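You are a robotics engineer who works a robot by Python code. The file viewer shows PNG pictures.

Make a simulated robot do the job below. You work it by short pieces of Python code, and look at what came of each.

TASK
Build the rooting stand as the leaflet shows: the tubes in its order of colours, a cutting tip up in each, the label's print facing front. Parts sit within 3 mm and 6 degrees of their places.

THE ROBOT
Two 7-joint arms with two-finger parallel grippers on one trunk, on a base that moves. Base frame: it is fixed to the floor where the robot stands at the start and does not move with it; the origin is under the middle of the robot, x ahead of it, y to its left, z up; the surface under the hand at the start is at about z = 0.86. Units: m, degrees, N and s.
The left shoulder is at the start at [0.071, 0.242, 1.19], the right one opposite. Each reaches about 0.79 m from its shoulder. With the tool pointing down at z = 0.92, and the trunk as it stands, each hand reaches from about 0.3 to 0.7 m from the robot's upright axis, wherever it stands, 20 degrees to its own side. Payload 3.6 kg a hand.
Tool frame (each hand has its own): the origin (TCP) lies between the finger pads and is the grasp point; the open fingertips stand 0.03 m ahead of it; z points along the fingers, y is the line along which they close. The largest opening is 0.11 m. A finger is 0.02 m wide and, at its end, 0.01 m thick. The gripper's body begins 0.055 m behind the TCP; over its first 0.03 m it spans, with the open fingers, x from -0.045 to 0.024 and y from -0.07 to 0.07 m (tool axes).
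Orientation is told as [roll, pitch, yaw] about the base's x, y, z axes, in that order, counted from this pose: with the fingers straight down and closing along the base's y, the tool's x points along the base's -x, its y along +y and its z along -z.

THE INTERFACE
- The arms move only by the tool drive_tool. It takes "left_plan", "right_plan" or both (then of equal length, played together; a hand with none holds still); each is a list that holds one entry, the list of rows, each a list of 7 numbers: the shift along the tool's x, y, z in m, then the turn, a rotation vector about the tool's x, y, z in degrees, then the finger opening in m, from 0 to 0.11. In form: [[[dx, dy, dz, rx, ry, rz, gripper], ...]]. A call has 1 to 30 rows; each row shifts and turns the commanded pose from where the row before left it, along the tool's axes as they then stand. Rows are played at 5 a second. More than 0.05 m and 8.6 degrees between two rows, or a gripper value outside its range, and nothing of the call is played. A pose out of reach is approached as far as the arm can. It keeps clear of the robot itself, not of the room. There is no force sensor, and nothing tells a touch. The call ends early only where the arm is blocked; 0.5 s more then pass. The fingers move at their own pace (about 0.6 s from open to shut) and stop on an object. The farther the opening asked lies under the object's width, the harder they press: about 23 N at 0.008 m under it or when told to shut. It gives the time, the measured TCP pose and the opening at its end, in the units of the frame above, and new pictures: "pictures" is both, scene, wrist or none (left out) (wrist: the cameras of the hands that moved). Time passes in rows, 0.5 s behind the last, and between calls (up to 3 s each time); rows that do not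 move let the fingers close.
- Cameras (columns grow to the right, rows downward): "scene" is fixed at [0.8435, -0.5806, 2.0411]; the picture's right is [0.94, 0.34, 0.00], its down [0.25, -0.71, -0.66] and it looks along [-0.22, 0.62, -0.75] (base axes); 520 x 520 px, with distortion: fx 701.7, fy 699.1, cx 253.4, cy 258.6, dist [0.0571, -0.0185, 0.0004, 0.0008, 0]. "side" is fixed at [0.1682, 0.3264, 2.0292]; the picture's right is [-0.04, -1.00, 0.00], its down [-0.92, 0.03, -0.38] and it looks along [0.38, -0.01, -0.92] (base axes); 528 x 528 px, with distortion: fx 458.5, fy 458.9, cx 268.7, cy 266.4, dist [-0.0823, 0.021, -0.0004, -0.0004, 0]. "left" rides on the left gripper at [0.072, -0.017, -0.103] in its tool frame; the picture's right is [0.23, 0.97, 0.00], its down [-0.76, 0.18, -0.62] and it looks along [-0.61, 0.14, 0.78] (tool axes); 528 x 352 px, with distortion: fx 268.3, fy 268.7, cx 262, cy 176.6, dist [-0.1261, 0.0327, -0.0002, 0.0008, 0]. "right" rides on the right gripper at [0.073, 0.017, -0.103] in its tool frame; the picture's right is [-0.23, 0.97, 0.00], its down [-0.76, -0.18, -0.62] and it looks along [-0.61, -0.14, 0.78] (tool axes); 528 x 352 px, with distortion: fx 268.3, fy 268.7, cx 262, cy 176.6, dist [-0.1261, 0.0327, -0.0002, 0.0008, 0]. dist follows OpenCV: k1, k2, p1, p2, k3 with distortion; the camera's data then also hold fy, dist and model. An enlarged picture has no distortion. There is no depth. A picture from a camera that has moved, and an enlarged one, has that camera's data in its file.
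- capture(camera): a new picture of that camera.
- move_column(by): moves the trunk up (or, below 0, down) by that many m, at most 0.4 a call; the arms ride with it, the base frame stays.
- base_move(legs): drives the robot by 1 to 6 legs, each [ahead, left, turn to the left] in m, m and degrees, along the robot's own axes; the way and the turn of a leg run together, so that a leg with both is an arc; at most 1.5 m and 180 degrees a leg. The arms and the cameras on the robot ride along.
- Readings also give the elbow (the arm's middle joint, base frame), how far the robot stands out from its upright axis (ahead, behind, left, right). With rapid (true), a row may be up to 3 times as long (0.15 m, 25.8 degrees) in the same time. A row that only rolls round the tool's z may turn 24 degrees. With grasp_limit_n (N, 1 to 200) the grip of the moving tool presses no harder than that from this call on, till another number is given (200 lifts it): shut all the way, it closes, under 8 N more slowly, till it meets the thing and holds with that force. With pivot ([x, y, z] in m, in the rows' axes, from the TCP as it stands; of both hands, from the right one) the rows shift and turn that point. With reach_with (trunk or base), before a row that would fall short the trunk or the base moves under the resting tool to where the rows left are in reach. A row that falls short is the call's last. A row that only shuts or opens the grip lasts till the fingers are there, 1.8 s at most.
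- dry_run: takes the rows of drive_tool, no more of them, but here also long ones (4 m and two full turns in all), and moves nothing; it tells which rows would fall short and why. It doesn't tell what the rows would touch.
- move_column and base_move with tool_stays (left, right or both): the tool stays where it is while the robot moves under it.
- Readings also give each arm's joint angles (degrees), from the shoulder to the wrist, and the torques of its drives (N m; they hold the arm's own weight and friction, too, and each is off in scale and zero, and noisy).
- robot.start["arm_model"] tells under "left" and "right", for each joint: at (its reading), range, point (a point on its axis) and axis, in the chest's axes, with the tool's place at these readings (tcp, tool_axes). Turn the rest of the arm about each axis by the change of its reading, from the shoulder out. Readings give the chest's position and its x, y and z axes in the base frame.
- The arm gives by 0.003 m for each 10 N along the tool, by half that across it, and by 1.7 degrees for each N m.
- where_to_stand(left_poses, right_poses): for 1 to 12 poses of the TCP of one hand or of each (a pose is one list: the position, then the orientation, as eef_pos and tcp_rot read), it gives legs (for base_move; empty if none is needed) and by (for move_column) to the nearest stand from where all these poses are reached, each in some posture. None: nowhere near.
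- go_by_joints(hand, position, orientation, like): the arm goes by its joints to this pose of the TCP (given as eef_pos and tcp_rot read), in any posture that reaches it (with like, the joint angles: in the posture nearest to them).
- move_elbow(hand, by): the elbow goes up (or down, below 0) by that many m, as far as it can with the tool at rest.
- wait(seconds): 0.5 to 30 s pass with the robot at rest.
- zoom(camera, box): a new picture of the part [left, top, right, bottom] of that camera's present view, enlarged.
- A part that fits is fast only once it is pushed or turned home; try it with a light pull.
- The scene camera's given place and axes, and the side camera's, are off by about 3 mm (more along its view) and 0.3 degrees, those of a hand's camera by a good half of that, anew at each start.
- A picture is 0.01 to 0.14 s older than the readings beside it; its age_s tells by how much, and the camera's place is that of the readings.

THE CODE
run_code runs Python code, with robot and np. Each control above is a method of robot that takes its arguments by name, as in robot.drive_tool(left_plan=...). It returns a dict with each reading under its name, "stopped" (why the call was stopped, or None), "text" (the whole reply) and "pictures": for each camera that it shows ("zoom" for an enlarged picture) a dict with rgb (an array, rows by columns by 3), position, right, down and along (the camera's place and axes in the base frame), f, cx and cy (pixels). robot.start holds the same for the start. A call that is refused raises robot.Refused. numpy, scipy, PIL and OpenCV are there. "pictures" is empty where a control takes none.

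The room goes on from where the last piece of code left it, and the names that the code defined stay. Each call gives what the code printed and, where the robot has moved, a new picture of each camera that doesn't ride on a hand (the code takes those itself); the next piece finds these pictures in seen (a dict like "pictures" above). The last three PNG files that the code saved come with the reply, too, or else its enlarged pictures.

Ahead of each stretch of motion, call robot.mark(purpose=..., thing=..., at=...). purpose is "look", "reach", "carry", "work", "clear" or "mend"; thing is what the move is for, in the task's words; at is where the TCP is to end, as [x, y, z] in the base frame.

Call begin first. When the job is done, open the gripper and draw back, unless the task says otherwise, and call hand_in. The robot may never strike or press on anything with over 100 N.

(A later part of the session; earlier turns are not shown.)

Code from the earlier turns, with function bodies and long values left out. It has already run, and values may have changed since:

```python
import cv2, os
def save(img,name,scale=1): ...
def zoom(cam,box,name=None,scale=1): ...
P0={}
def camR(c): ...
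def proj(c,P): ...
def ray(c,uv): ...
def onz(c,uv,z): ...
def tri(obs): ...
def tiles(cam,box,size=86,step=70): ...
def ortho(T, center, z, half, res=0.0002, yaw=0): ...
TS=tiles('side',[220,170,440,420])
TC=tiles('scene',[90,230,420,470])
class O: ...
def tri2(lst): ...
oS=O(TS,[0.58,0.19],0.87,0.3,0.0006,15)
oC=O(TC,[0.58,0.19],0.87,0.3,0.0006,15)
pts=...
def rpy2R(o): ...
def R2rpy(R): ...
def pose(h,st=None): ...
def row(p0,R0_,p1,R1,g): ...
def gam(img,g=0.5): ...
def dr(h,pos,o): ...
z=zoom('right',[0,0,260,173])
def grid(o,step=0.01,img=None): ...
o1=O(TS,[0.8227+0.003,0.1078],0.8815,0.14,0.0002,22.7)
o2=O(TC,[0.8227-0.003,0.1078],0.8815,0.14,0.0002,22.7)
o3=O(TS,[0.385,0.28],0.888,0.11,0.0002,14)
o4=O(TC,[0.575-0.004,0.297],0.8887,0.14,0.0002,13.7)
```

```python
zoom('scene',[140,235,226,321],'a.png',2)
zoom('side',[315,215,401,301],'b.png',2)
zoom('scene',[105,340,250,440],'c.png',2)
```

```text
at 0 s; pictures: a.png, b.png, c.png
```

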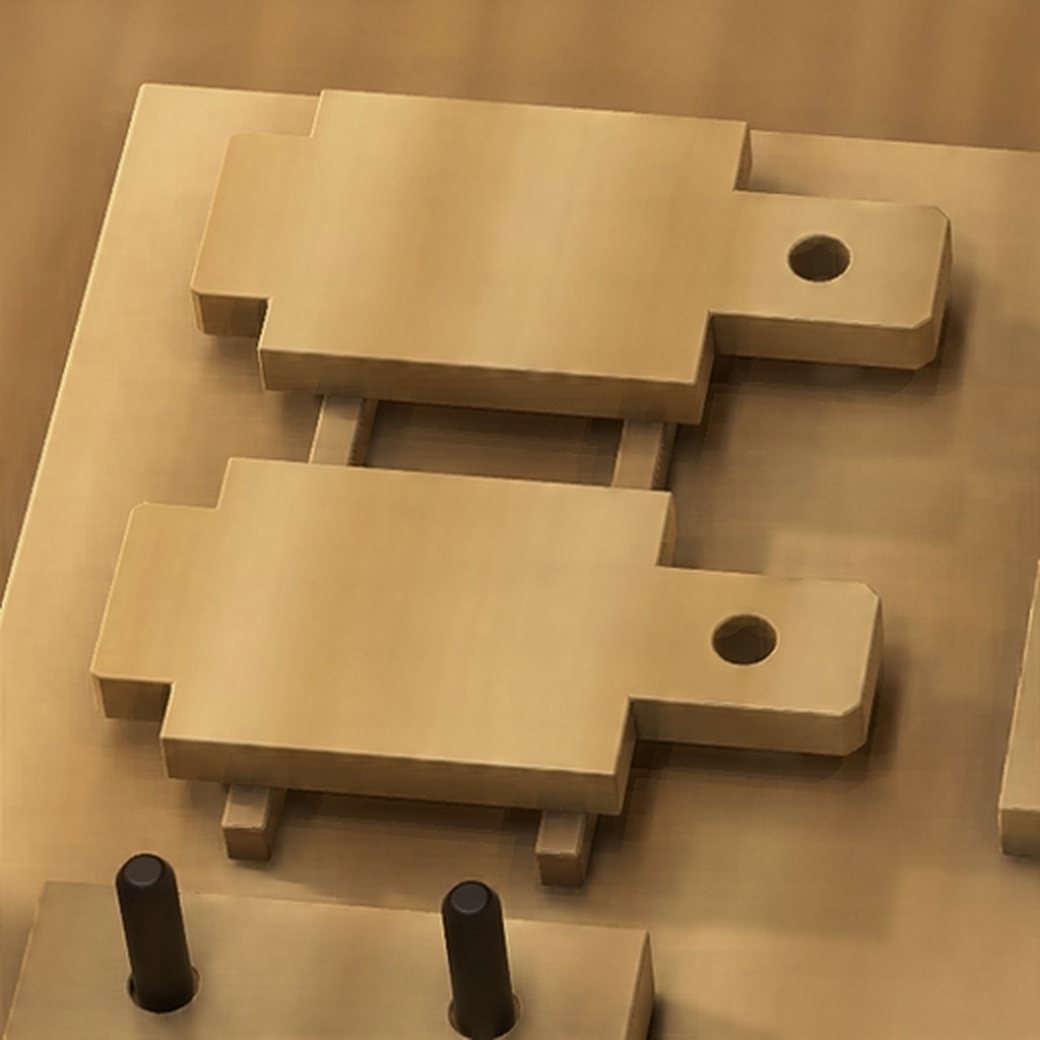

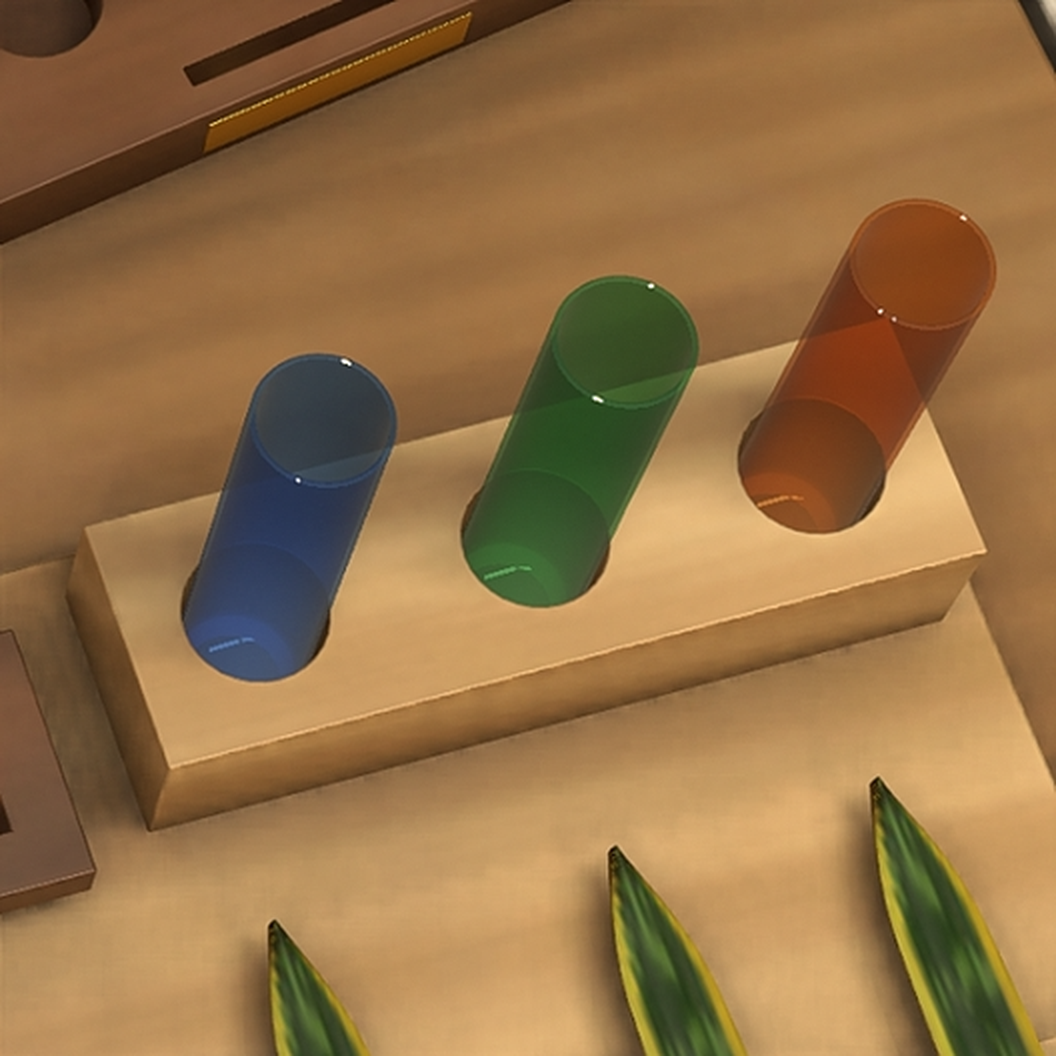

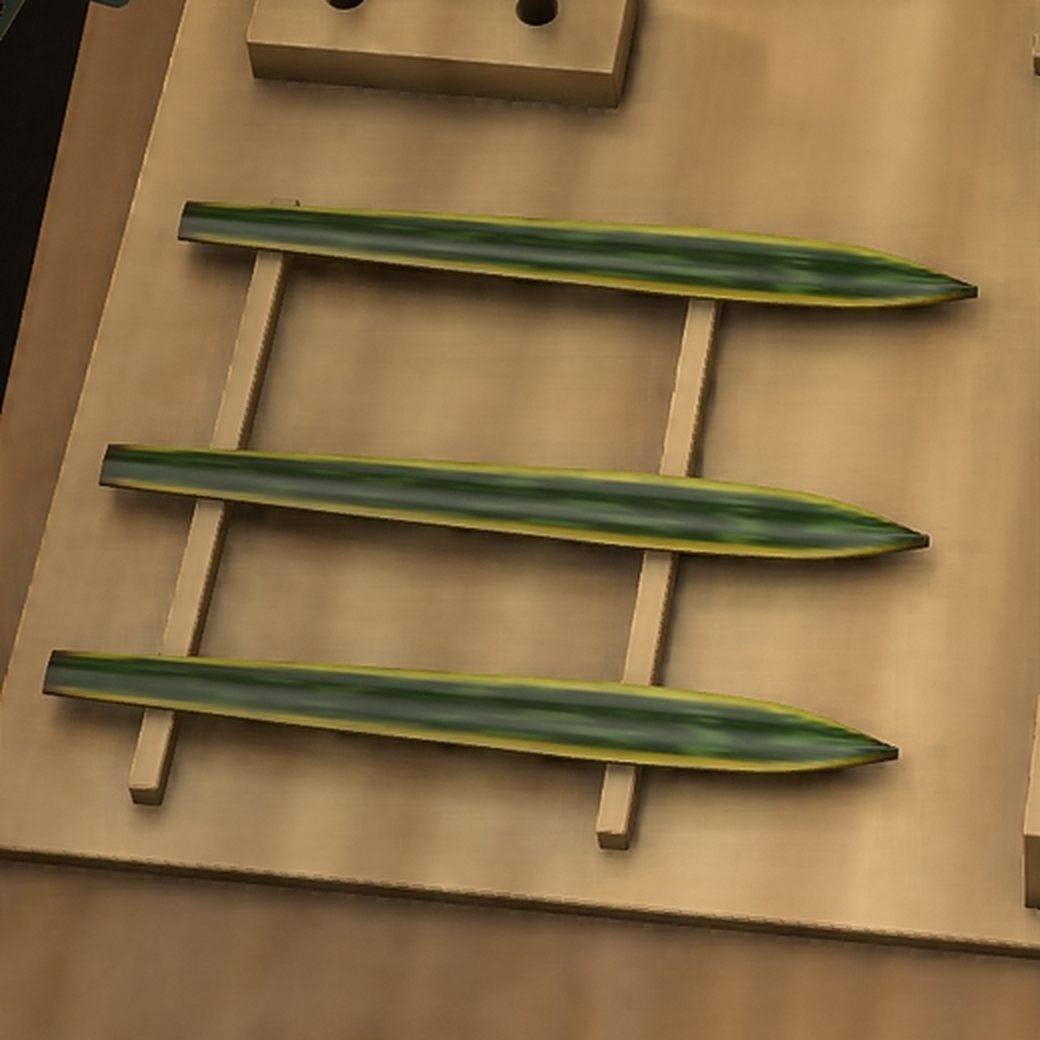

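```python
import time
t0=time.time()
def htiles(cam,box,w=132,h=88,ov=14):
    T=[]
    nx=max(1,int(np.ceil((box[2]-box[0]-ov)/(w-ov)))); ny=max(1,int(np.ceil((box[3]-box[1]-ov)/(h-ov))))
    xs=np.linspace(box[0],max(box[0],box[2]-w),nx); ys=np.linspace(box[1],max(box[1],box[3]-h),ny)
    for t in ys:
        for l in xs:
            l=int(min(max(l,0),528-w)); t=int(min(max(t,0),352-h))
            z=zoom(cam,[l,t,l+w,t+h]); z['cam']=cam; T.append(z)
    return T
TL=htiles('left',[0,0,528,240]); TR=htiles('right',[0,0,528,240])
for c in TS: c['cam']='side'
for c in TC: c['cam']='scene'
print(len(TL),time.time()-t0,{k:(v if k!='rgb' else v.shape) for k,v in TL[0].items()})
oL=O(TL,[0.58,0.19],0.885,0.3,0.0006,15); oR=O(TR,[0.58,0.19],0.885,0.3,0.0006,15)
save(oL.img,'a.png'); save(oR.img,'b.png')
```

```text
20 29.19615864753723 {'position': array([0.3855, 0.3329, 1.3081]), 'right': array([-0.2277,  0.9738,  0.0003]), 'down': array([0.7616, 0.178 , 0.6231]), 'along': array([ 0.6067,  0.142 , -0.7822]), 'f': 868.9, 'cx': 968.3, 'cy': 651.9, 'age_s': 0.031, 'rgb': (354, 528, 3), 'cam': 'left'}
at 0 s; pictures: a.png, b.png
```

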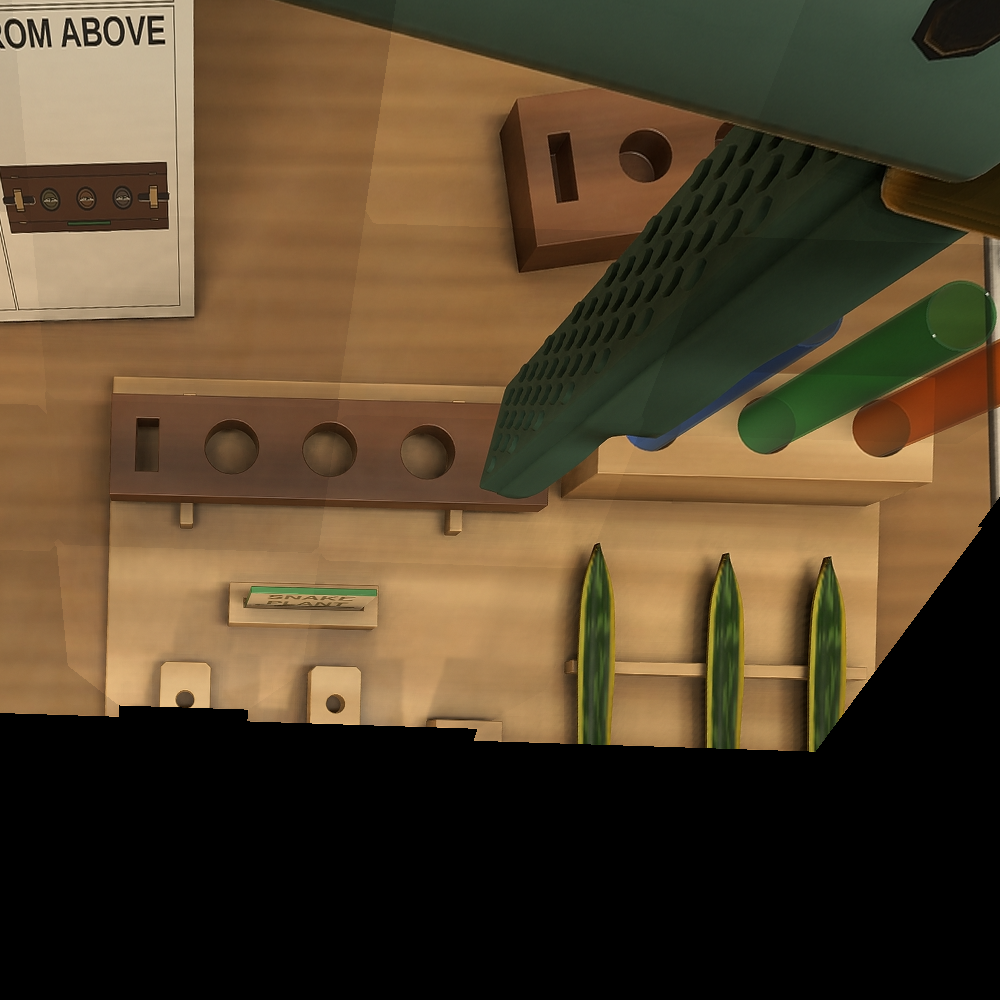

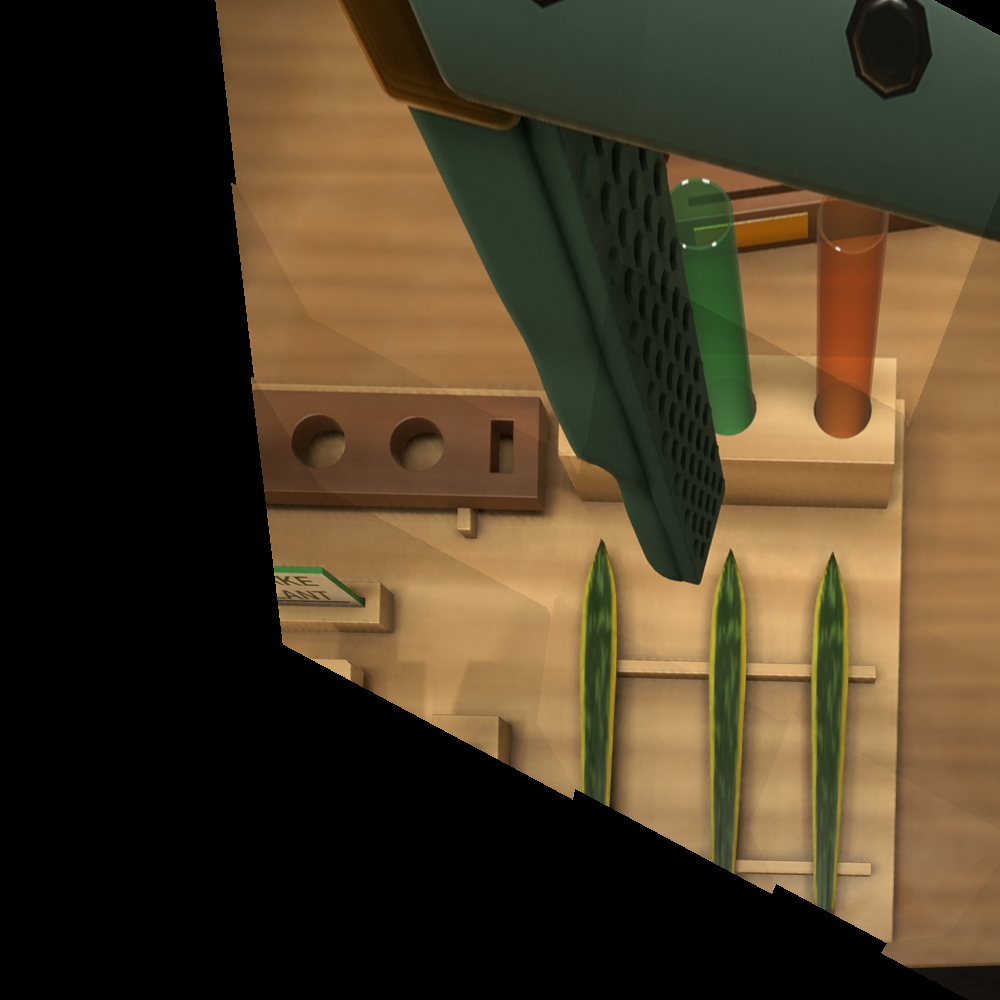

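```python
src=r'''
import numpy as np, cv2
from scipy.spatial.transform import Rotation as Rot
from scipy.optimize import least_squares
from scipy.ndimage import gaussian_filter1d
PAR={}; PRI={}
def rv(v): return Rot.from_rotvec(v).as_matrix()
def Rz(a): return Rot.from_euler('z',a,degrees=True).as_matrix()
def addpar(n,v,sig,mean=None):
    PAR[n]=np.array(v,float); PRI[n]=(np.array(v if mean is None else mean,float),np.array(sig,float)*np.ones(len(v)))
for c,s,a in [('side',3,.3),('scene',3,.3),('left',1.7,.17),('right',1.7,.17)]:
    addpar(c,np.zeros(6),[s*1e-3*.8,s*1e-3*.8,s*1e-3*1.5]+[np.radians(a)*.8]*3)
def _R(c):
    R=np.array([c['right'],c['down'],c['along']],float); u,s,vt=np.linalg.svd(R); return u@vt
class Shot:
    n=0
    def __init__(s,cam,T,st=None,name=None):
        s.cam=cam; s.T=T; s.R=_R(T[0]); s.pos=np.array(T[0]['position'],float); s.st=st
        Shot.n+=1; s.name=name or cam+str(Shot.n); s.key=None
        s.f=np.median([t['f'] for t in T])
    def Rp(s,P=None):
        P=P or PAR; d=P[s.cam]; R=rv(d[3:])@s.R; p=s.pos+s.R.T@d[:3]
        if s.key:
            e=P[s.key]; E=rv(e[3:]); R=R@E.T; p=s.piv+E@(p-s.piv)+e[:3]
        return R,p
    def xy(s,X,P=None):
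        R,p=s.Rp(P); q=(np.asarray(X)-p)@R.T
        return q[...,:2]/q[...,2:3],q[...,2]
    def ray(s,xy):
        R,p=s.Rp(); xy=np.asarray(xy,float); d=np.concatenate([xy,np.ones(xy.shape[:-1]+(1,))],-1)@R
        return p,d/np.linalg.norm(d,axis=-1,keepdims=True)
    def sample(s,xy,pertile=False):
        # xy (N,M,2); pertile: one tile for each row
        out=np.zeros(xy.shape[:2]+(3,),np.float32); best=np.zeros(xy.shape[:2])
        for c in s.T:
            u=(xy[...,0]*c['f']+c['cx']).astype(np.float32); v=(xy[...,1]*c['f']+c['cy']).astype(np.float32); h,w=c['rgb'].shape[:2]
            m=np.minimum(np.minimum(u,w-1-u),np.minimum(v,h-1-v))
            if pertile: m=np.repeat(m.min(1,keepdims=True),m.shape[1],1)
            m=np.where(m>0,np.minimum(m,30)*c['f']**2+m,m)
            k=m>best
            if k.any():
                im=cv2.remap(np.ascontiguousarray(c['rgb']).astype(np.float32),u,v,cv2.INTER_CUBIC); out[k]=im[k]; best[k]=m[k]
        return out,best>0
def seg(a,b,step=0.002,trim=0.0012):
    a=np.array(a,float); b=np.array(b,float); L=np.linalg.norm(b-a); t=(b-a)/L
    n=max(2,int((L-2*trim)/step)+1); s=np.linspace(trim,L-trim,n)
    return np.hstack([a+s[:,None]*t,np.tile(t,(n,1))])
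def poly(pts,closed=True,**k):
    n=len(pts); return np.vstack([seg(pts[i],pts[(i+1)%n],**k) for i in range(n if closed else n-1)])
def rect(cx,cy,lx,ly,z,**k): return poly([[cx-lx/2,cy-ly/2,z],[cx+lx/2,cy-ly/2,z],[cx+lx/2,cy+ly/2,z],[cx-lx/2,cy+ly/2,z]],**k)
def circ(c,r,n=40,ax=(0,1)):
    a=np.linspace(0,2*np.pi,n,endpoint=False); P=np.tile(np.array(c,float),(n,1)); T=np.zeros((n,3))
    P[:,ax[0]]+=r*np.cos(a); P[:,ax[1]]+=r*np.sin(a); T[:,ax[0]]=-np.sin(a); T[:,ax[1]]=np.cos(a)
    return np.hstack([P,T])
def flat(n):
    return lambda P:(Rz(P[n][3]),P[n][:3])
class Obs:
    # edge observations of a model E (N,6) whose frame is fr(P)->(R,p)
    def __init__(s,shot,fr,E,sig=0.0002,name='',mask=None):
        s.shot=shot; s.fr=fr; s.E=E; s.sig=sig; s.name=name; s.X=np.zeros((0,3)); s.mask=mask
    def search(s,rng=0.0015,thr=2.0,sm=1.0):
        R,p=s.fr(PAR); E=s.E(PAR) if callable(s.E) else s.E
        X=E[:,:3]@R.T+p; T=E[:,3:6]@R.T
        xy,z=s.shot.xy(X); xy2,_=s.shot.xy(X+T*1e-4); t=xy2-xy; tl=np.linalg.norm(t,axis=1); t/=tl[:,None]+1e-12; nr=np.stack([-t[:,1],t[:,0]],1)
        f=s.shot.f; K=int(np.ceil(rng/np.median(z)*f*2))+8; off=np.arange(-K,K+1)*0.5/f
        pr=0; ok=(z>0.02)&(tl*z>0.3e-4)
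        for a in (-2,-1,0,1,2):
            im,g=s.shot.sample(xy[:,None]+off[None,:,None]*nr[:,None]+a/f*t[:,None],True); pr=pr+im/5; ok&=g.all(1)
        pr=np.sqrt(np.maximum(pr,0)/255)*255
        g=np.linalg.norm(gaussian_filter1d(pr,2*sm,axis=1,order=1),axis=2)*2
        w=np.exp(-0.5*(off[None]*z[:,None]/rng)**2*1.0); g2=g*w; g2[:,:6]=0; g2[:,-6:]=0
        i=g2.argmax(1); r=np.arange(len(i)); i=np.clip(i,1,2*K-1)
        a,b,c=g[r,i-1],g[r,i],g[r,i+1]; den=a-2*b+c; d=np.clip(np.where(den<-1e-6,(a-c)/(2*np.minimum(den,-1e-6)),0),-1,1)
        ok&=(b>thr)&(i>6)&(i<2*K-6)
        if s.mask is not None: ok&=s.mask(X,s.shot)
        m=xy+((i+d-K)*0.5/f)[:,None]*nr
        s.idx=np.where(ok)[0]; s.X=E[ok,:3]; s.m=m[ok]; s.nr=nr[ok]; s.z=z[ok]
        s.w=min(1,np.sqrt(40/max(1,ok.sum())))
        return s
    def err(s,P=None):
        P=P or PAR
        if len(s.X)==0: return np.zeros(0)
        R,p=s.fr(P); X=s.E(P)[s.idx,:3] if callable(s.E) else s.X
        xy,z=s.shot.xy(X@R.T+p,P)
        return ((xy-s.m)*s.nr).sum(1)*s.z
    def res(s,P):
        e=s.err(P)/s.sig
        return s.w*np.sign(e)*np.sqrt(np.log1p(e*e/2.0)*2.0) if len(e) else e
class PObs:
    def __init__(s,shot,fn,xy,sig=0.0005,name=''): s.shot=shot; s.fn=fn; s.m=np.array(xy); s.sig=sig; s.name=name
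    def err(s,P=None):
        P=P or PAR; xy,z=s.shot.xy(s.fn(P),P); return (xy-s.m)*z
    def res(s,P): return s.err(P)/s.sig
    def search(s,*a,**k): return s
def solve(obs,free,extra=None,nfev=30):
    sl={}; k=0
    for n in free: sl[n]=slice(k,k+len(PAR[n])); k+=len(PAR[n])
    sc=np.concatenate([np.minimum(PRI[n][1],1.0) for n in free]); x0=np.concatenate([PAR[n] for n in free])
    def un(y):
        P=dict(PAR); x=x0+y*sc
        for n in free: P[n]=x[sl[n]]
        return P
    def fun(y):
        P=un(y); r=[o.res(P) for o in obs]+[(P[n]-PRI[n][0])/PRI[n][1] for n in free]
        if extra: r.append(np.atleast_1d(extra(P)))
        return np.concatenate(r)
    def jac(y):
        f0=fun(y); J=np.empty((len(f0),len(y)))
        for i in range(len(y)):
            z=y.copy(); z[i]+=1e-5; J[:,i]=(fun(z)-f0)/1e-5
        return J
    r=least_squares(fun,np.zeros(k),jac=jac,max_nfev=nfev,xtol=1e-5,ftol=1e-5)
    P=un(r.x)
    for n in free: PAR[n]=P[n]
    C=np.linalg.inv(r.jac.T@r.jac); sd=np.sqrt(np.diag(C))*sc
    return {n:sd[sl[n]] for n in free}
def report(obs):
    for o in obs:
        e=o.err()*1e3
        if len(e): print('%-9s %-10s n=%3d med|e|=%.2f in=%.2f'%(o.shot.name,o.name,len(e),np.median(abs(e)),np.mean(abs(e)<0.4)))
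class View:
    # a virtual picture from a shot, aimed at a point, with the base's z (or up) upward
    def __init__(s,shot,at,half,n=900,up=(0,0,1)):
        s.shot=shot; R,p=shot.Rp(); s.p=p; a=np.array(at,float)-p; d=np.linalg.norm(a); a/=d
        r=np.cross(a,up); r/=np.linalg.norm(r); s.V=np.array([r,np.cross(a,r),a]); s.f=n/2/half*d; s.n=n; s.R=R
        jj,ii=np.meshgrid(np.arange(n),np.arange(n)); xy=s.xy(np.stack([jj,ii],-1))
        s.img=np.clip(shot.sample(xy)[0],0,255).astype(np.uint8)
    def xy(s,uv):
        uv=np.asarray(uv,float); q=np.concatenate([(uv-s.n/2)/s.f,np.ones(uv.shape[:-1]+(1,))],-1)@s.V@s.R.T
        return q[...,:2]/q[...,2:3]
    def uvxy(s,xy):
        q=np.concatenate([xy,np.ones(xy.shape[:-1]+(1,))],-1)@s.R@s.V.T
        return q[...,:2]/q[...,2:3]*s.f+s.n/2
    def uv(s,X): return s.uvxy(s.shot.xy(X)[0])
    def gam(s,g=0.7): s.img=(255*(s.img/255.)**g).astype(np.uint8); return s
    def dots(s,uv,col=(255,0,0),r=1.2):
        for u,v in np.atleast_2d(uv):
            if abs(u)<1e4 and abs(v)<1e4: cv2.circle(s.img,(int(round(u*16)),int(round(v*16))),int(r*16),col,-1,cv2.LINE_AA,4)
        return s
    def model(s,fr,E,col=(255,0,0),r=1.2):
        R,p=fr(PAR) if callable(fr) else fr; E=E(PAR) if callable(E) else E
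        return s.dots(s.uv(E[:,:3]@R.T+p),col,r)
    def obs(s,obs,meas=False):
        for o in obs:
            if o.shot is s.shot and isinstance(o,Obs):
                s.model(o.fr,o.E)
                if meas and len(o.X): s.dots(s.uvxy(o.m),(0,255,255),0.9)
        return s
def trixy(lst):
    A=np.zeros((3,3)); b=np.zeros(3); L=[]
    for sh,xy in lst:
        p,d=sh.ray(xy); M=np.eye(3)-np.outer(d,d); A+=M; b+=M@p; L.append((p,d))
    X=np.linalg.solve(A,b)
    return X,np.array([np.linalg.norm(np.cross(X-p,d)) for p,d in L])
def xyz(sh,xy,z):
    p,d=sh.ray(xy); return p+d*((z-p[2])/d[...,2])[...,None]
'''
open('vis.py','w').write(src); exec(src)
sS=Shot('side',TS,name='S0'); sC=Shot('scene',TC,name='C0'); sL=Shot('left',TL,name='L0'); sR=Shot('right',TR,name='R0')
def oxy(o,sh,uv):
    q=(o.P(*uv)-sh.pos)@sh.R.T; return q[:2]/q[2]
OO={'S':(oS,sS),'C':(oC,sC),'L':(oL,sL),'R':(oR,sR)}
PT={k:{'S':a,'C':b} for k,(a,b) in pts.items()}
PT['post1hole']['L']=(184,699); PT['post2hole']['L']=(335,703); PT['h1']['L']=(645,155)
for i,(l,r_) in enumerate([((597,544),(601,540)),((725,554),(730,549)),((827,557),(832,552))]): PT['leaf%dtip'%(i+1)].update(L=l,R=r_)
PT['railh3'].update(L=(428,451),R=(417,444)); PT['railh2']=dict(C=(304,464),L=(329,449),R=(318,440)); PT['railh1']=dict(C=(206,463),L=(231,447))
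PT['green top'].update(L=(961,315),R=(698,213)); PT['or top']['R']=(852,218); PT['baseTL']['L']=(518,100); PT['baseBL']['L']=(537,248); PT['trayBR']['R']=(892,942)
pob=[]
for k,d in PT.items():
    lst=[(OO[c][1],oxy(*OO[c],uv)) for c,uv in d.items()]
    addpar('p_'+k,trixy(lst)[0],0.1)
    for sh,xy in lst: pob.append(PObs(sh,lambda P,k=k:P['p_'+k],xy,0.0006,k))
sd=solve(pob,['side','scene','left','right']+['p_'+k for k in PT])
for c in ['side','scene','left','right']: print(c,PAR[c][:3]*1e3,np.degrees(PAR[c][3:]))
for k in PT: print(k,PAR['p_'+k],sd['p_'+k]*1e3,[round(float(np.linalg.norm(o.err())*1e3),1) for o in pob if o.name==k])
```

```text
side [ 0.552  -0.8539 -0.5963] [-0.0533 -0.0988 -0.0032]
scene [ 0.7769 -0.4831  1.2036] [-0.1013 -0.2246 -0.0535]
left [-0.0768  0.435   0.4826] [ 0.0502 -0.0207  0.1102]
right [-0.2881 -0.8375 -0.778 ] [-0.0538  0.0137 -0.0196]
trayBL [0.2709 0.3577 0.8702] [1.547  1.5418 3.2241] [0.1, 0.1]
trayBR [ 0.384  -0.1072  0.8676] [1.4853 1.4072 2.7538] [0.2, 0.2, 0.4]
post1hole [0.4161 0.3417 0.893 ] [1.4989 1.3904 2.9084] [0.2, 0.0, 0.2]
post2hole [0.4369 0.2555 0.8925] [1.4945 1.2584 2.7343] [0.2, 0.0, 0.2]
h1 [0.8019 0.1605 0.887 ] [2.1227 1.3409 2.4986] [0.1, 0.4, 0.4]
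h2 [0.8249 0.1071 0.8866] [2.1737 1.3957 2.5847] [0.0, 0.0]
h3 [0.8471 0.0536 0.8867] [2.2231 1.4161 2.5845] [0.1, 0.1]
leaf1tip [0.5722 0.126  0.8825] [1.6446 1.2146 2.4903] [0.2, 0.4, 0.3, 0.4]
leaf2tip [0.5866 0.0495 0.8827] [1.6665 1.2383 2.4695] [0.1, 0.3, 0.1, 0.4]
leaf3tip [ 0.6011 -0.0107  0.8826] [1.6958 1.2886 2.4674] [0.5, 0.2, 0.3, 0.5]
blue top [0.6344 0.1274 1.0105] [1.6656 1.2215 2.1923] [0.1, 0.1]
green top [0.6502 0.0643 1.0099] [1.6723 1.1722 2.0415] [0.4, 0.3, 0.1, 0.3]
or top [0.6653 0.0014 1.0096] [1.7096 1.2255 2.0667] [0.2, 0.1, 0.2]
peg1 [0.424  0.1693 0.9201] [1.4893 1.2476 2.6459] [0.1, 0.1]
peg2 [0.3712 0.1563 0.9193] [1.4623 1.249  2.6939] [0.1, 0.1]
railh3 [0.594  0.2411 0.8931] [1.6953 1.2737 2.5091] [0.2, 0.4, 0.5, 0.5]
baseTL [0.8145 0.2425 0.8869] [2.1773 1.4017 2.5241] [0.3, 0.4, 0.1]
baseBL [0.7329 0.2088 0.8866] [1.9809 1.3218 2.5156] [0.4, 0.4, 0.7]
railh2 [0.5807 0.2977 0.8928] [1.6968 1.375  2.5735] [0.1, 0.2, 0.2]
railh1 [0.5665 0.3538 0.893 ] [1.7224 1.4831 2.7492] [0.1, 0.1]
at 0 s; pictures: none, as the robot has not moved
```

```python
def ftiles(cam,X,size=86):
    # one tile around each point
    T=[]; W=520 if cam=='scene' else 528
    for uv in proj(P0[cam],np.atleast_2d(X)):
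        l=int(np.clip(uv[0]-size/2,0,W-size)); t=int(np.clip(uv[1]-size/2,0,W-size))
        z=zoom(cam,[l,t,l+size,t+size]); z['cam']=cam; T.append(z)
    return T
HC={'left':dict(p=np.array([0.072,-0.017,-0.103])),'right':dict(p=np.array([0.073,0.017,-0.103]))}
for h,s in [('left',sL),('right',sR)]:
    p,R=pose(h); print(h,R.T@(s.pos-p),s.R@R)
pL,RL=pose('left'); pR,RR=pose('right')
sC.T+=ftiles('scene',[pL+[0,-0.05,0],pL+[0,0,0.07],pR+[0,-0.05,0],pR+[0,0,0.07]])
sS.T+=ftiles('side',[pR+[0,0.03,0],pR+[0,-0.03,0.03]])
def finger(w,sgn):
    y0=sgn*w/2; y1=sgn*(w/2+0.01)
    E=[seg([x,y,-0.03],[x,y,0.03]) for x in (-0.01,0.01) for y in (y0,y1)]
    E+=[poly([[-0.01,y0,0.03],[0.01,y0,0.03],[0.01,y1,0.03],[-0.01,y1,0.03]])]
    return np.vstack(E)
def fingers(w): return np.vstack([finger(w,1),finger(w,-1)])
def cat(ims,cols=2):
    rows=[np.hstack(ims[i:i+cols]+[np.zeros_like(ims[0])]*(cols-len(ims[i:i+cols]))) for i in range(0,len(ims),cols)]
    return np.vstack(rows)
V=[View(sC,pL+[0,-0.06,0],0.05,600).gam().model((RL,pL),fingers(0.11)),View(sC,pR+[0,-0.06,0],0.05,600).gam().model((RR,pR),fingers(0.11)),
   View(sS,pL+[0,-0.06,0],0.05,600).gam().model((RL,pL),fingers(0.11)),View(sS,pR+[0,0.06,0],0.05,600).gam().model((RR,pR),fingers(0.11))]
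save(cat([v.img for v in V]),'a.png')
V=[View(s,p+R@[0,y,0.01],0.035,600,up=R@[0,0,1]).gam(0.5).model((R,p),fingers(0.11)) for s,p,R in [(sL,pL,RL),(sR,pR,RR)] for y in (-0.06,0.06)]
save(cat([v.img for v in V]),'b.png')
```

```text
left [ 0.0721 -0.0161 -0.1022] [[ 0.226   0.9741 -0.0019]
 [-0.7619  0.1755 -0.6234]
 [-0.6069  0.1424  0.7819]]
right [ 0.0723  0.0165 -0.103 ] [[-0.2259  0.9741 -0.0009]
 [-0.7607 -0.177  -0.6245]
 [-0.6085 -0.1404  0.781 ]]
at 0 s; pictures: a.png, b.png
```

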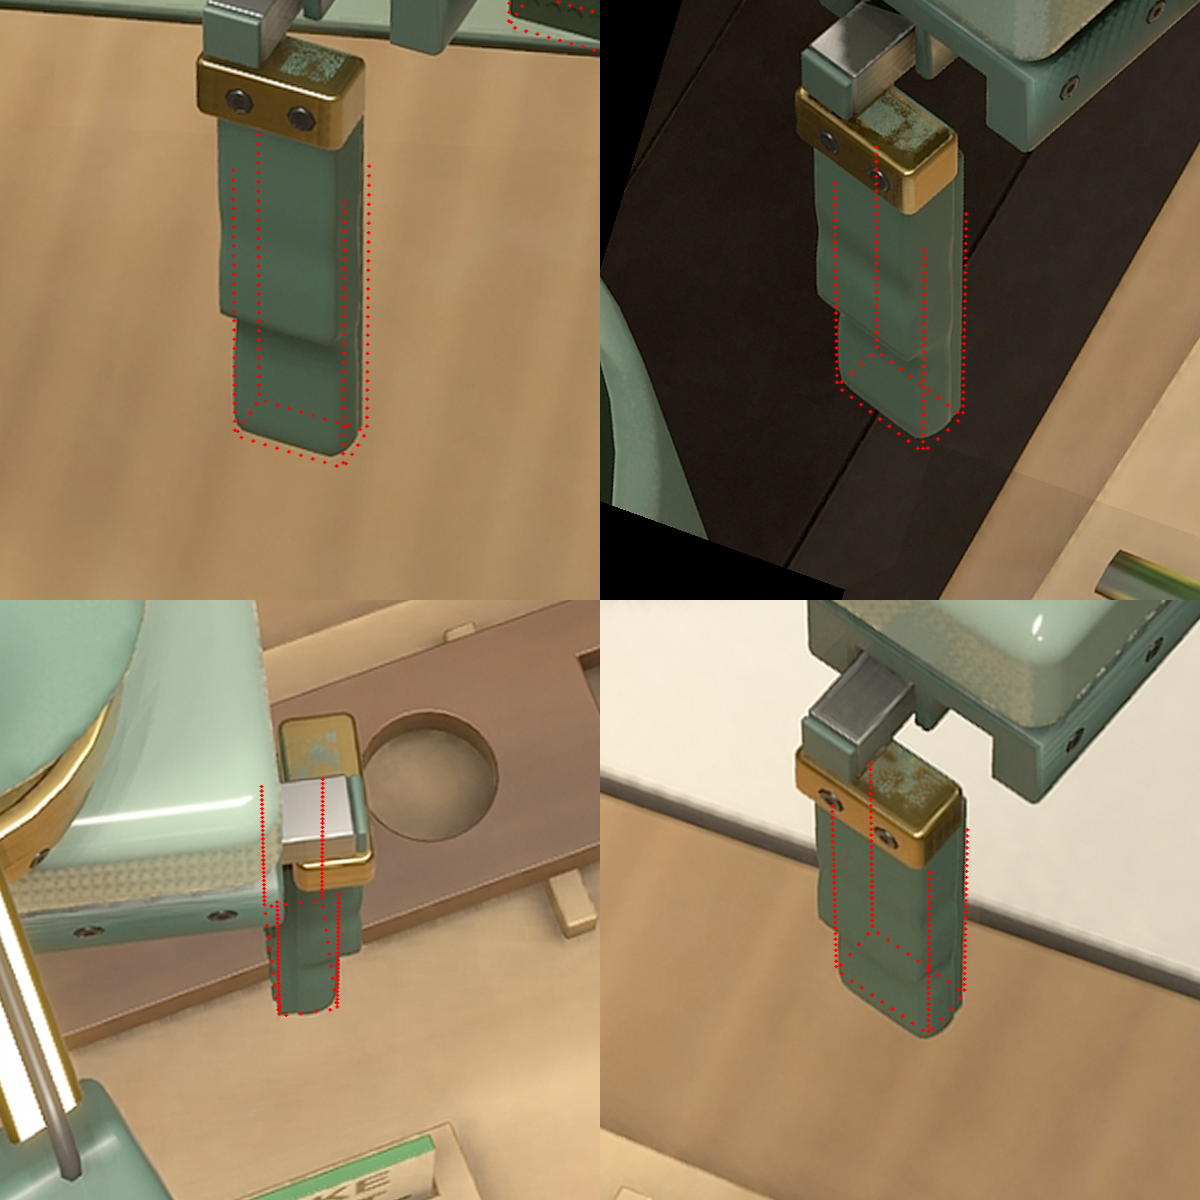

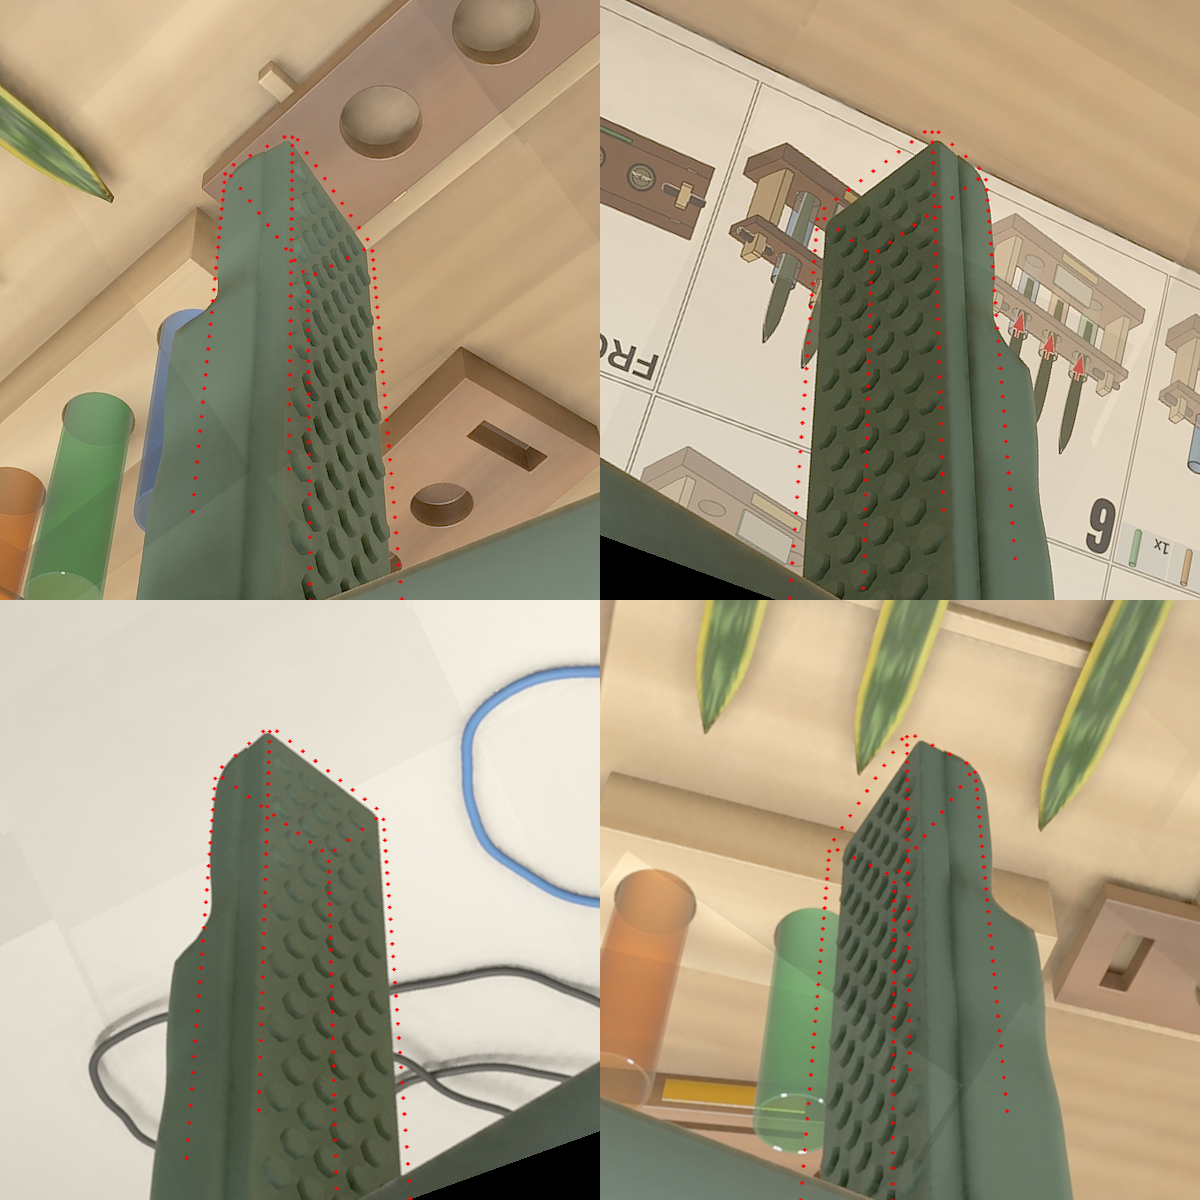

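```python
mm=1e-3
addpar('dim',[41.5,13.5,32,71.5,5.5,-34.5,31.5,32.5,11.5],0.5)
def Ebase(P):
    d=P['dim']*mm
    return np.vstack([rect(0,0,0.09,0.26,0,step=0.004)]+[rect(0,y,0.0415,0.0135,0) for y in (-0.108,0.108)]+[circ([0,y,0],0.016) for y in (-0.058,0,0.058)]+[rect(-0.0345,0,0.0055,0.0715,0)])
EB=Ebase(PAR)
ERAIL=np.vstack([rect(0,0,0.06,0.26,0,step=0.004)]+[rect(0,y,0.0315,0.0135,0) for y in (-0.108,0.108)]+[circ([0,y,0],0.01625) for y in (-0.058,0,0.058)])
# post lying flat: x along its length (0 at the lower shoulder), top face at z=0
PO=[(-15,-18),(-13,-20),(0,-20),(0,-32),(80,-32),(80,-15),(117,-15),(120,-12),(120,12),(117,15),(80,15),(80,32),(0,32),(0,20),(-13,20),(-15,18)]
def Epost(z): return np.vstack([poly([[x*mm,y*mm,z] for x,y in PO],trim=0.001),circ([0.098,0,z],0.00575,24)])
EP=Epost(0)
addpar('base',[0.8249,0.1071,0.8866,23.1],[.1,.1,.1,10]); addpar('rail',[0.5807,0.2977,0.8928,13.8],[.1,.1,.1,10])
for n,k in [('post1','post1hole'),('post2','post2hole')]:
    addpar(n,list(PAR['p_'+k]-Rz(13.7)@[0.098,0,0])+[13.7],[.1,.1,.1,10])
def occl(X,sh):
    # hide what lies behind a hand (coarse boxes)
    ok=np.ones(len(X),bool); R,p=sh.Rp(); st=sh.st or robot.start
    for h in ('left','right'):
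        pt,Rt=pose(h,st); w=st[h+'_width']; a=(p-pt)@Rt; b=(X-pt)@Rt
        B=[([-.012,w/2-.001,-.05],[.012,w/2+.017,.032]),([-.012,-w/2-.017,-.05],[.012,-w/2+.001,.032]),([-.025,-.066,-.11],[.025,.066,-.053]),([-.047,-.03,-.11],[0,.03,-.06]),([-.05,-.05,-.25],[.05,.05,-.11])]
        if sh.cam!=h: B.append(([.03,-.045,-.14],[.11,.045,-.09]))
        for lo,hi in B:
            d=b-a; d[abs(d)<1e-9]=1e-9; t0=(np.array(lo)-a)/d; t1=(np.array(hi)-a)/d
            tn=np.minimum(t0,t1).max(1); tf=np.maximum(t0,t1).min(1); ok&=~((tn<tf)&(tn>0)&(tn<0.995))
    return ok
OBS=[Obs(s,flat(n),E,name=n,mask=occl) for s in (sS,sC,sL,sR) for n,E in [('base',EB),('rail',ERAIL),('post1',EP),('post2',EP)]]
OBS=[o for o in OBS if not(o.shot is sR and o.name in('base','post1','post2'))]
CAMS=['side','scene','left','right']
keep=['p_green top','p_or top','p_leaf1tip','p_leaf2tip','p_leaf3tip','p_trayBR']
pob2=[o for o in pob if 'p_'+o.name in keep]
for rng in (0.002,0.001,0.0007):
    for o in OBS: o.search(rng)
    sd=solve(OBS+pob2,CAMS+['base','rail','post1','post2']+keep)
report(OBS)
for c in CAMS: print(c,PAR[c][:3]*1e3,np.degrees(PAR[c][3:]))
for n in ['base','rail','post1','post2']: print(n,PAR[n],sd[n])
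save(cat([View(s,PAR['base'][:3],0.14,700).gam().obs(OBS).img for s in (sS,sC)]+[View(s,PAR['rail'][:3],0.14,700).gam().obs(OBS).img for s in (sL,sC)]),'a.png')
bS=Shot('side',[zoom('side',[330,90,500,260])]); bC=Shot('scene',[zoom('scene',[330,390,460,520])])
save(cat([cv2.resize(bS.T[0]['rgb'],(700,700)),cv2.resize(bC.T[0]['rgb'],(700,700))]),'b.png')
```

```text
S0        base       n=472 med|e|=0.17 in=0.99
S0        rail       n=134 med|e|=0.19 in=0.83
S0        post1      n=218 med|e|=0.09 in=0.99
S0        post2      n=218 med|e|=0.10 in=0.94
C0        base       n=450 med|e|=0.13 in=0.90
C0        rail       n=354 med|e|=0.19 in=0.93
C0        post1      n=212 med|e|=0.09 in=0.91
C0        post2      n=217 med|e|=0.09 in=1.00
L0        base       n= 75 med|e|=0.06 in=1.00
L0        rail       n=288 med|e|=0.16 in=0.83
L0        post1      n= 55 med|e|=0.17 in=1.00
L0        post2      n= 70 med|e|=0.18 in=1.00
R0        rail       n=211 med|e|=0.10 in=0.85
side [ 3.0058 -4.6234 -3.8823] [0.092  0.0739 0.0269]
scene [ 0.9438 -3.2064 -3.0201] [ 0.1341 -0.2993  0.0062]
left [1.527  0.59   3.1534] [-0.0459  0.0415  0.1339]
right [-0.4515 -1.4433  1.2059] [0.0425 0.109  0.0442]
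base [ 0.8283  0.1073  0.8817 23.04  ] [0.0012 0.0011 0.0014 0.0838]
rail [ 0.5829  0.2984  0.8874 13.6059] [0.0012 0.001  0.0013 0.0811]
post1 [ 0.3221  0.3199  0.8863 13.6562] [0.0012 0.001  0.0014 0.0964]
post2 [ 0.3429  0.2329  0.8866 13.6142] [0.0012 0.001  0.0013 0.0946]
at 0 s; pictures: a.png, b.png
```

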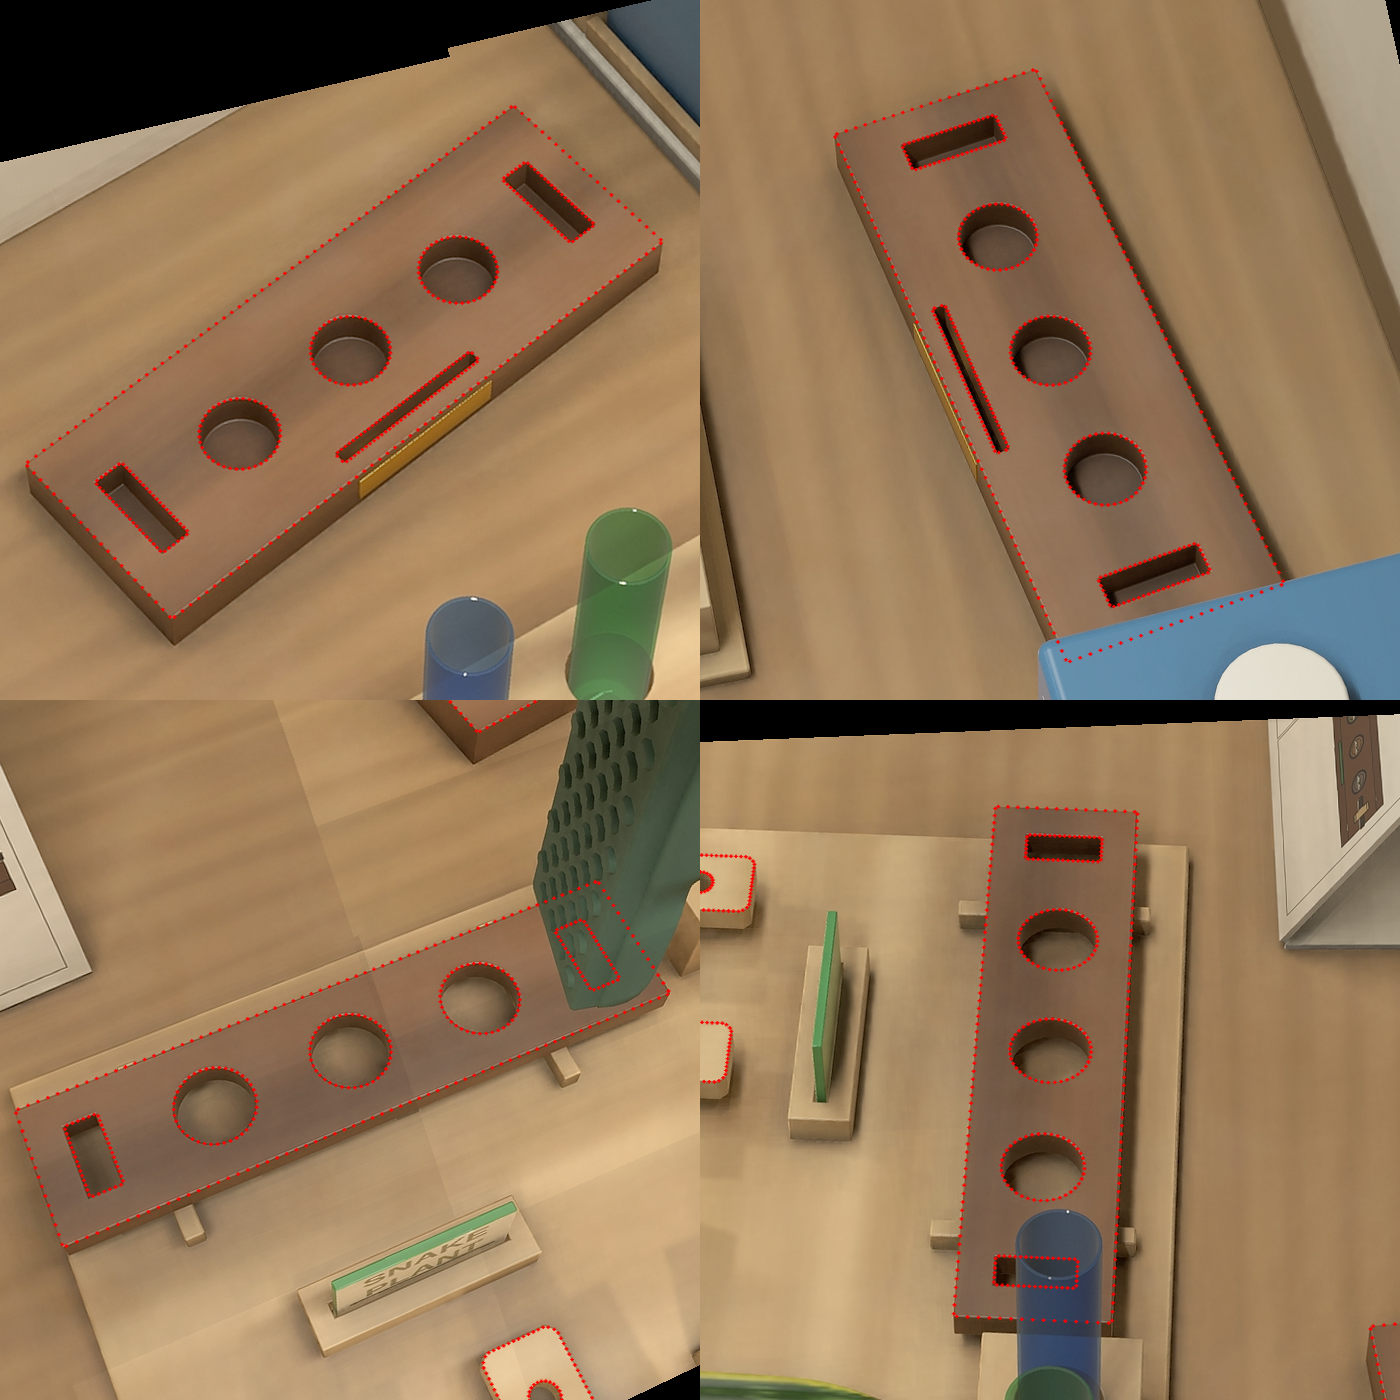

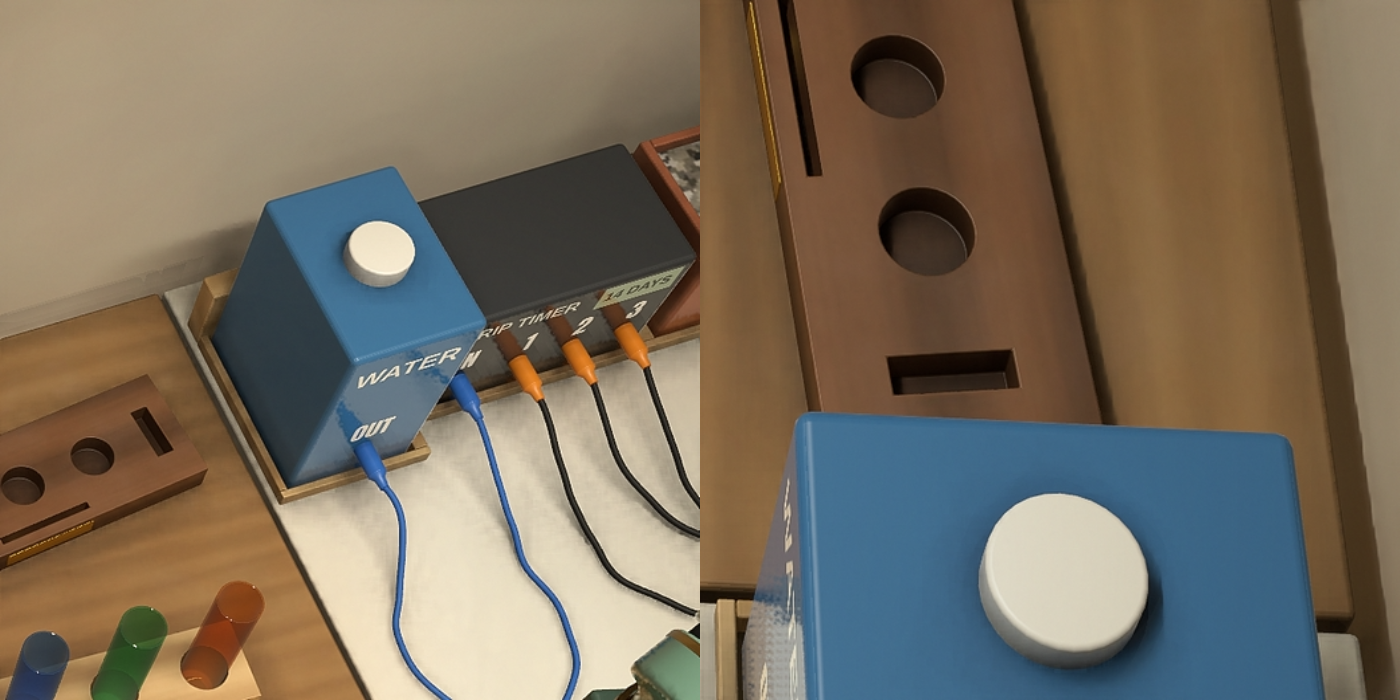

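```python
def txy(sh,uv,sc=1,i=0):
    c=sh.T[i]; uv=(np.array(uv,float)+0.5)/sc-0.5; return (uv-[c['cx'],c['cy']])/c['f']
TAB=Rz(15.0)
def nt(X): return np.asarray(X)@TAB
s1=700/528; s2=700/520
for nm,a,b in [('box front-left',(352,362),(97,413)),('box back-left',(268,202),(590,434)),('cap',(381,249),(364,573))]:
    X,r=trixy([(bS,txy(bS,a,s1)),(bC,txy(bC,b,s2))]); print(nm,X,nt(X),r)
zt=X[2]
print('box front-right',nt(xyz(bS,txy(bS,(485,322),s1),1.06)))
print('table back corner',nt(xyz(bS,txy(bS,(160,296),s1),0.86)), nt(xyz(bC,txy(bC,(652,620),s2),0.86)))
def bxy(cam,uv):
    d=ray(P0[cam],uv)@camR(P0[cam]).T; return d[:2]/d[2]
for nm,a,b in [('leaflet top right',(210,172),(408,189)),('leaflet top left',(33,222),(390,62)),('leaflet bot left',(85.5,315),(317,147))]:
    X,r=trixy([(sS,bxy('side',a)),(sC,bxy('scene',b))]); print(nm,X,nt(X),r)
print('leaflet bot right',nt(xyz(sC,bxy('scene',(318,272)),0.86)),nt(xyz(sC,bxy('scene',(406,276)),0.86)))
print('table front',[nt(xyz(sS,bxy('side',uv),0.86)) for uv in [(115,473),(300,411.5),(461,349)]])
for k in PT:
    X,r=trixy([(OO[c][1],oxy(*OO[c],uv)) for c,uv in PT[k].items()]); PAR['p_'+k]=X; print(k,X,nt(X))
```

```text
box front-left [ 0.8294 -0.0913  1.0262] [ 0.7775 -0.3029  1.0262] [0.0011 0.0011]
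box back-left [ 0.9603 -0.0532  1.0283] [ 0.9138 -0.3     1.0283] [0.0007 0.0007]
cap [ 0.9087 -0.1189  1.0404] [ 0.8469 -0.35    1.0404] [0.0003 0.0003]
box front-right [ 0.7636 -0.3777  1.06  ]
table back corner [ 0.9658 -0.2789  0.86  ] [ 0.9694 -0.2814  0.86  ]
leaflet top right [0.798  0.4413 1.1214] [0.885  0.2197 1.1214] [0.0014 0.0014]
leaflet top left [0.6768 0.8447 1.1245] [0.8724 0.6408 1.1245] [0.0014 0.0014]
leaflet bot left [0.5338 0.8032 0.8652] [0.7235 0.6377 0.8652] [0.0008 0.0008]
leaflet bot right [0.7348 0.2202 0.86  ] [0.9264 0.2245 0.86  ]
table front [array([0.3127, 0.6335, 0.86  ]), array([0.3214, 0.166 , 0.86  ]), array([ 0.3425, -0.2871,  0.86  ])]
trayBL [0.2712 0.3589 0.8632] [0.3549 0.2765 0.8632]
trayBR [ 0.3854 -0.1089  0.863 ] [ 0.344 -0.205  0.863]
post1hole [0.4174 0.343  0.8867] [0.4919 0.2232 0.8867]
post2hole [0.4384 0.256  0.8867] [0.4897 0.1338 0.8867]
h1 [0.8055 0.1608 0.882 ] [ 0.8196 -0.0531  0.882 ]
h2 [0.8287 0.1073 0.8816] [ 0.8283 -0.1108  0.8816]
h3 [0.851  0.0535 0.8816] [ 0.8359 -0.1686  0.8816]
leaf1tip [0.5745 0.1258 0.8775] [ 0.5875 -0.0272  0.8775]
leaf2tip [0.5889 0.0488 0.878 ] [ 0.5815 -0.1053  0.878 ]
leaf3tip [ 0.6036 -0.0117  0.8781] [ 0.58   -0.1675  0.8781]
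blue top [0.6369 0.1271 1.0073] [ 0.6481 -0.0421  1.0073]
green top [0.6528 0.064  1.0064] [ 0.6471 -0.1072  1.0064]
or top [0.6679 0.0006 1.0065] [ 0.6453 -0.1723  1.0065]
peg1 [0.4255 0.169  0.9153] [0.4548 0.0531 0.9153]
peg2 [0.3725 0.1559 0.9145] [0.4001 0.0542 0.9145]
railh3 [0.5965 0.2416 0.888 ] [0.6387 0.079  0.888 ]
baseTL [0.8182 0.2433 0.8817] [0.8533 0.0233 0.8817]
baseBL [0.7361 0.2093 0.8814] [0.7652 0.0116 0.8814]
railh2 [0.5831 0.2986 0.8876] [0.6405 0.1375 0.8876]
railh1 [0.5687 0.3551 0.887 ] [0.6413 0.1958 0.887 ]
at 0 s; pictures: none, as the robot has not moved
```

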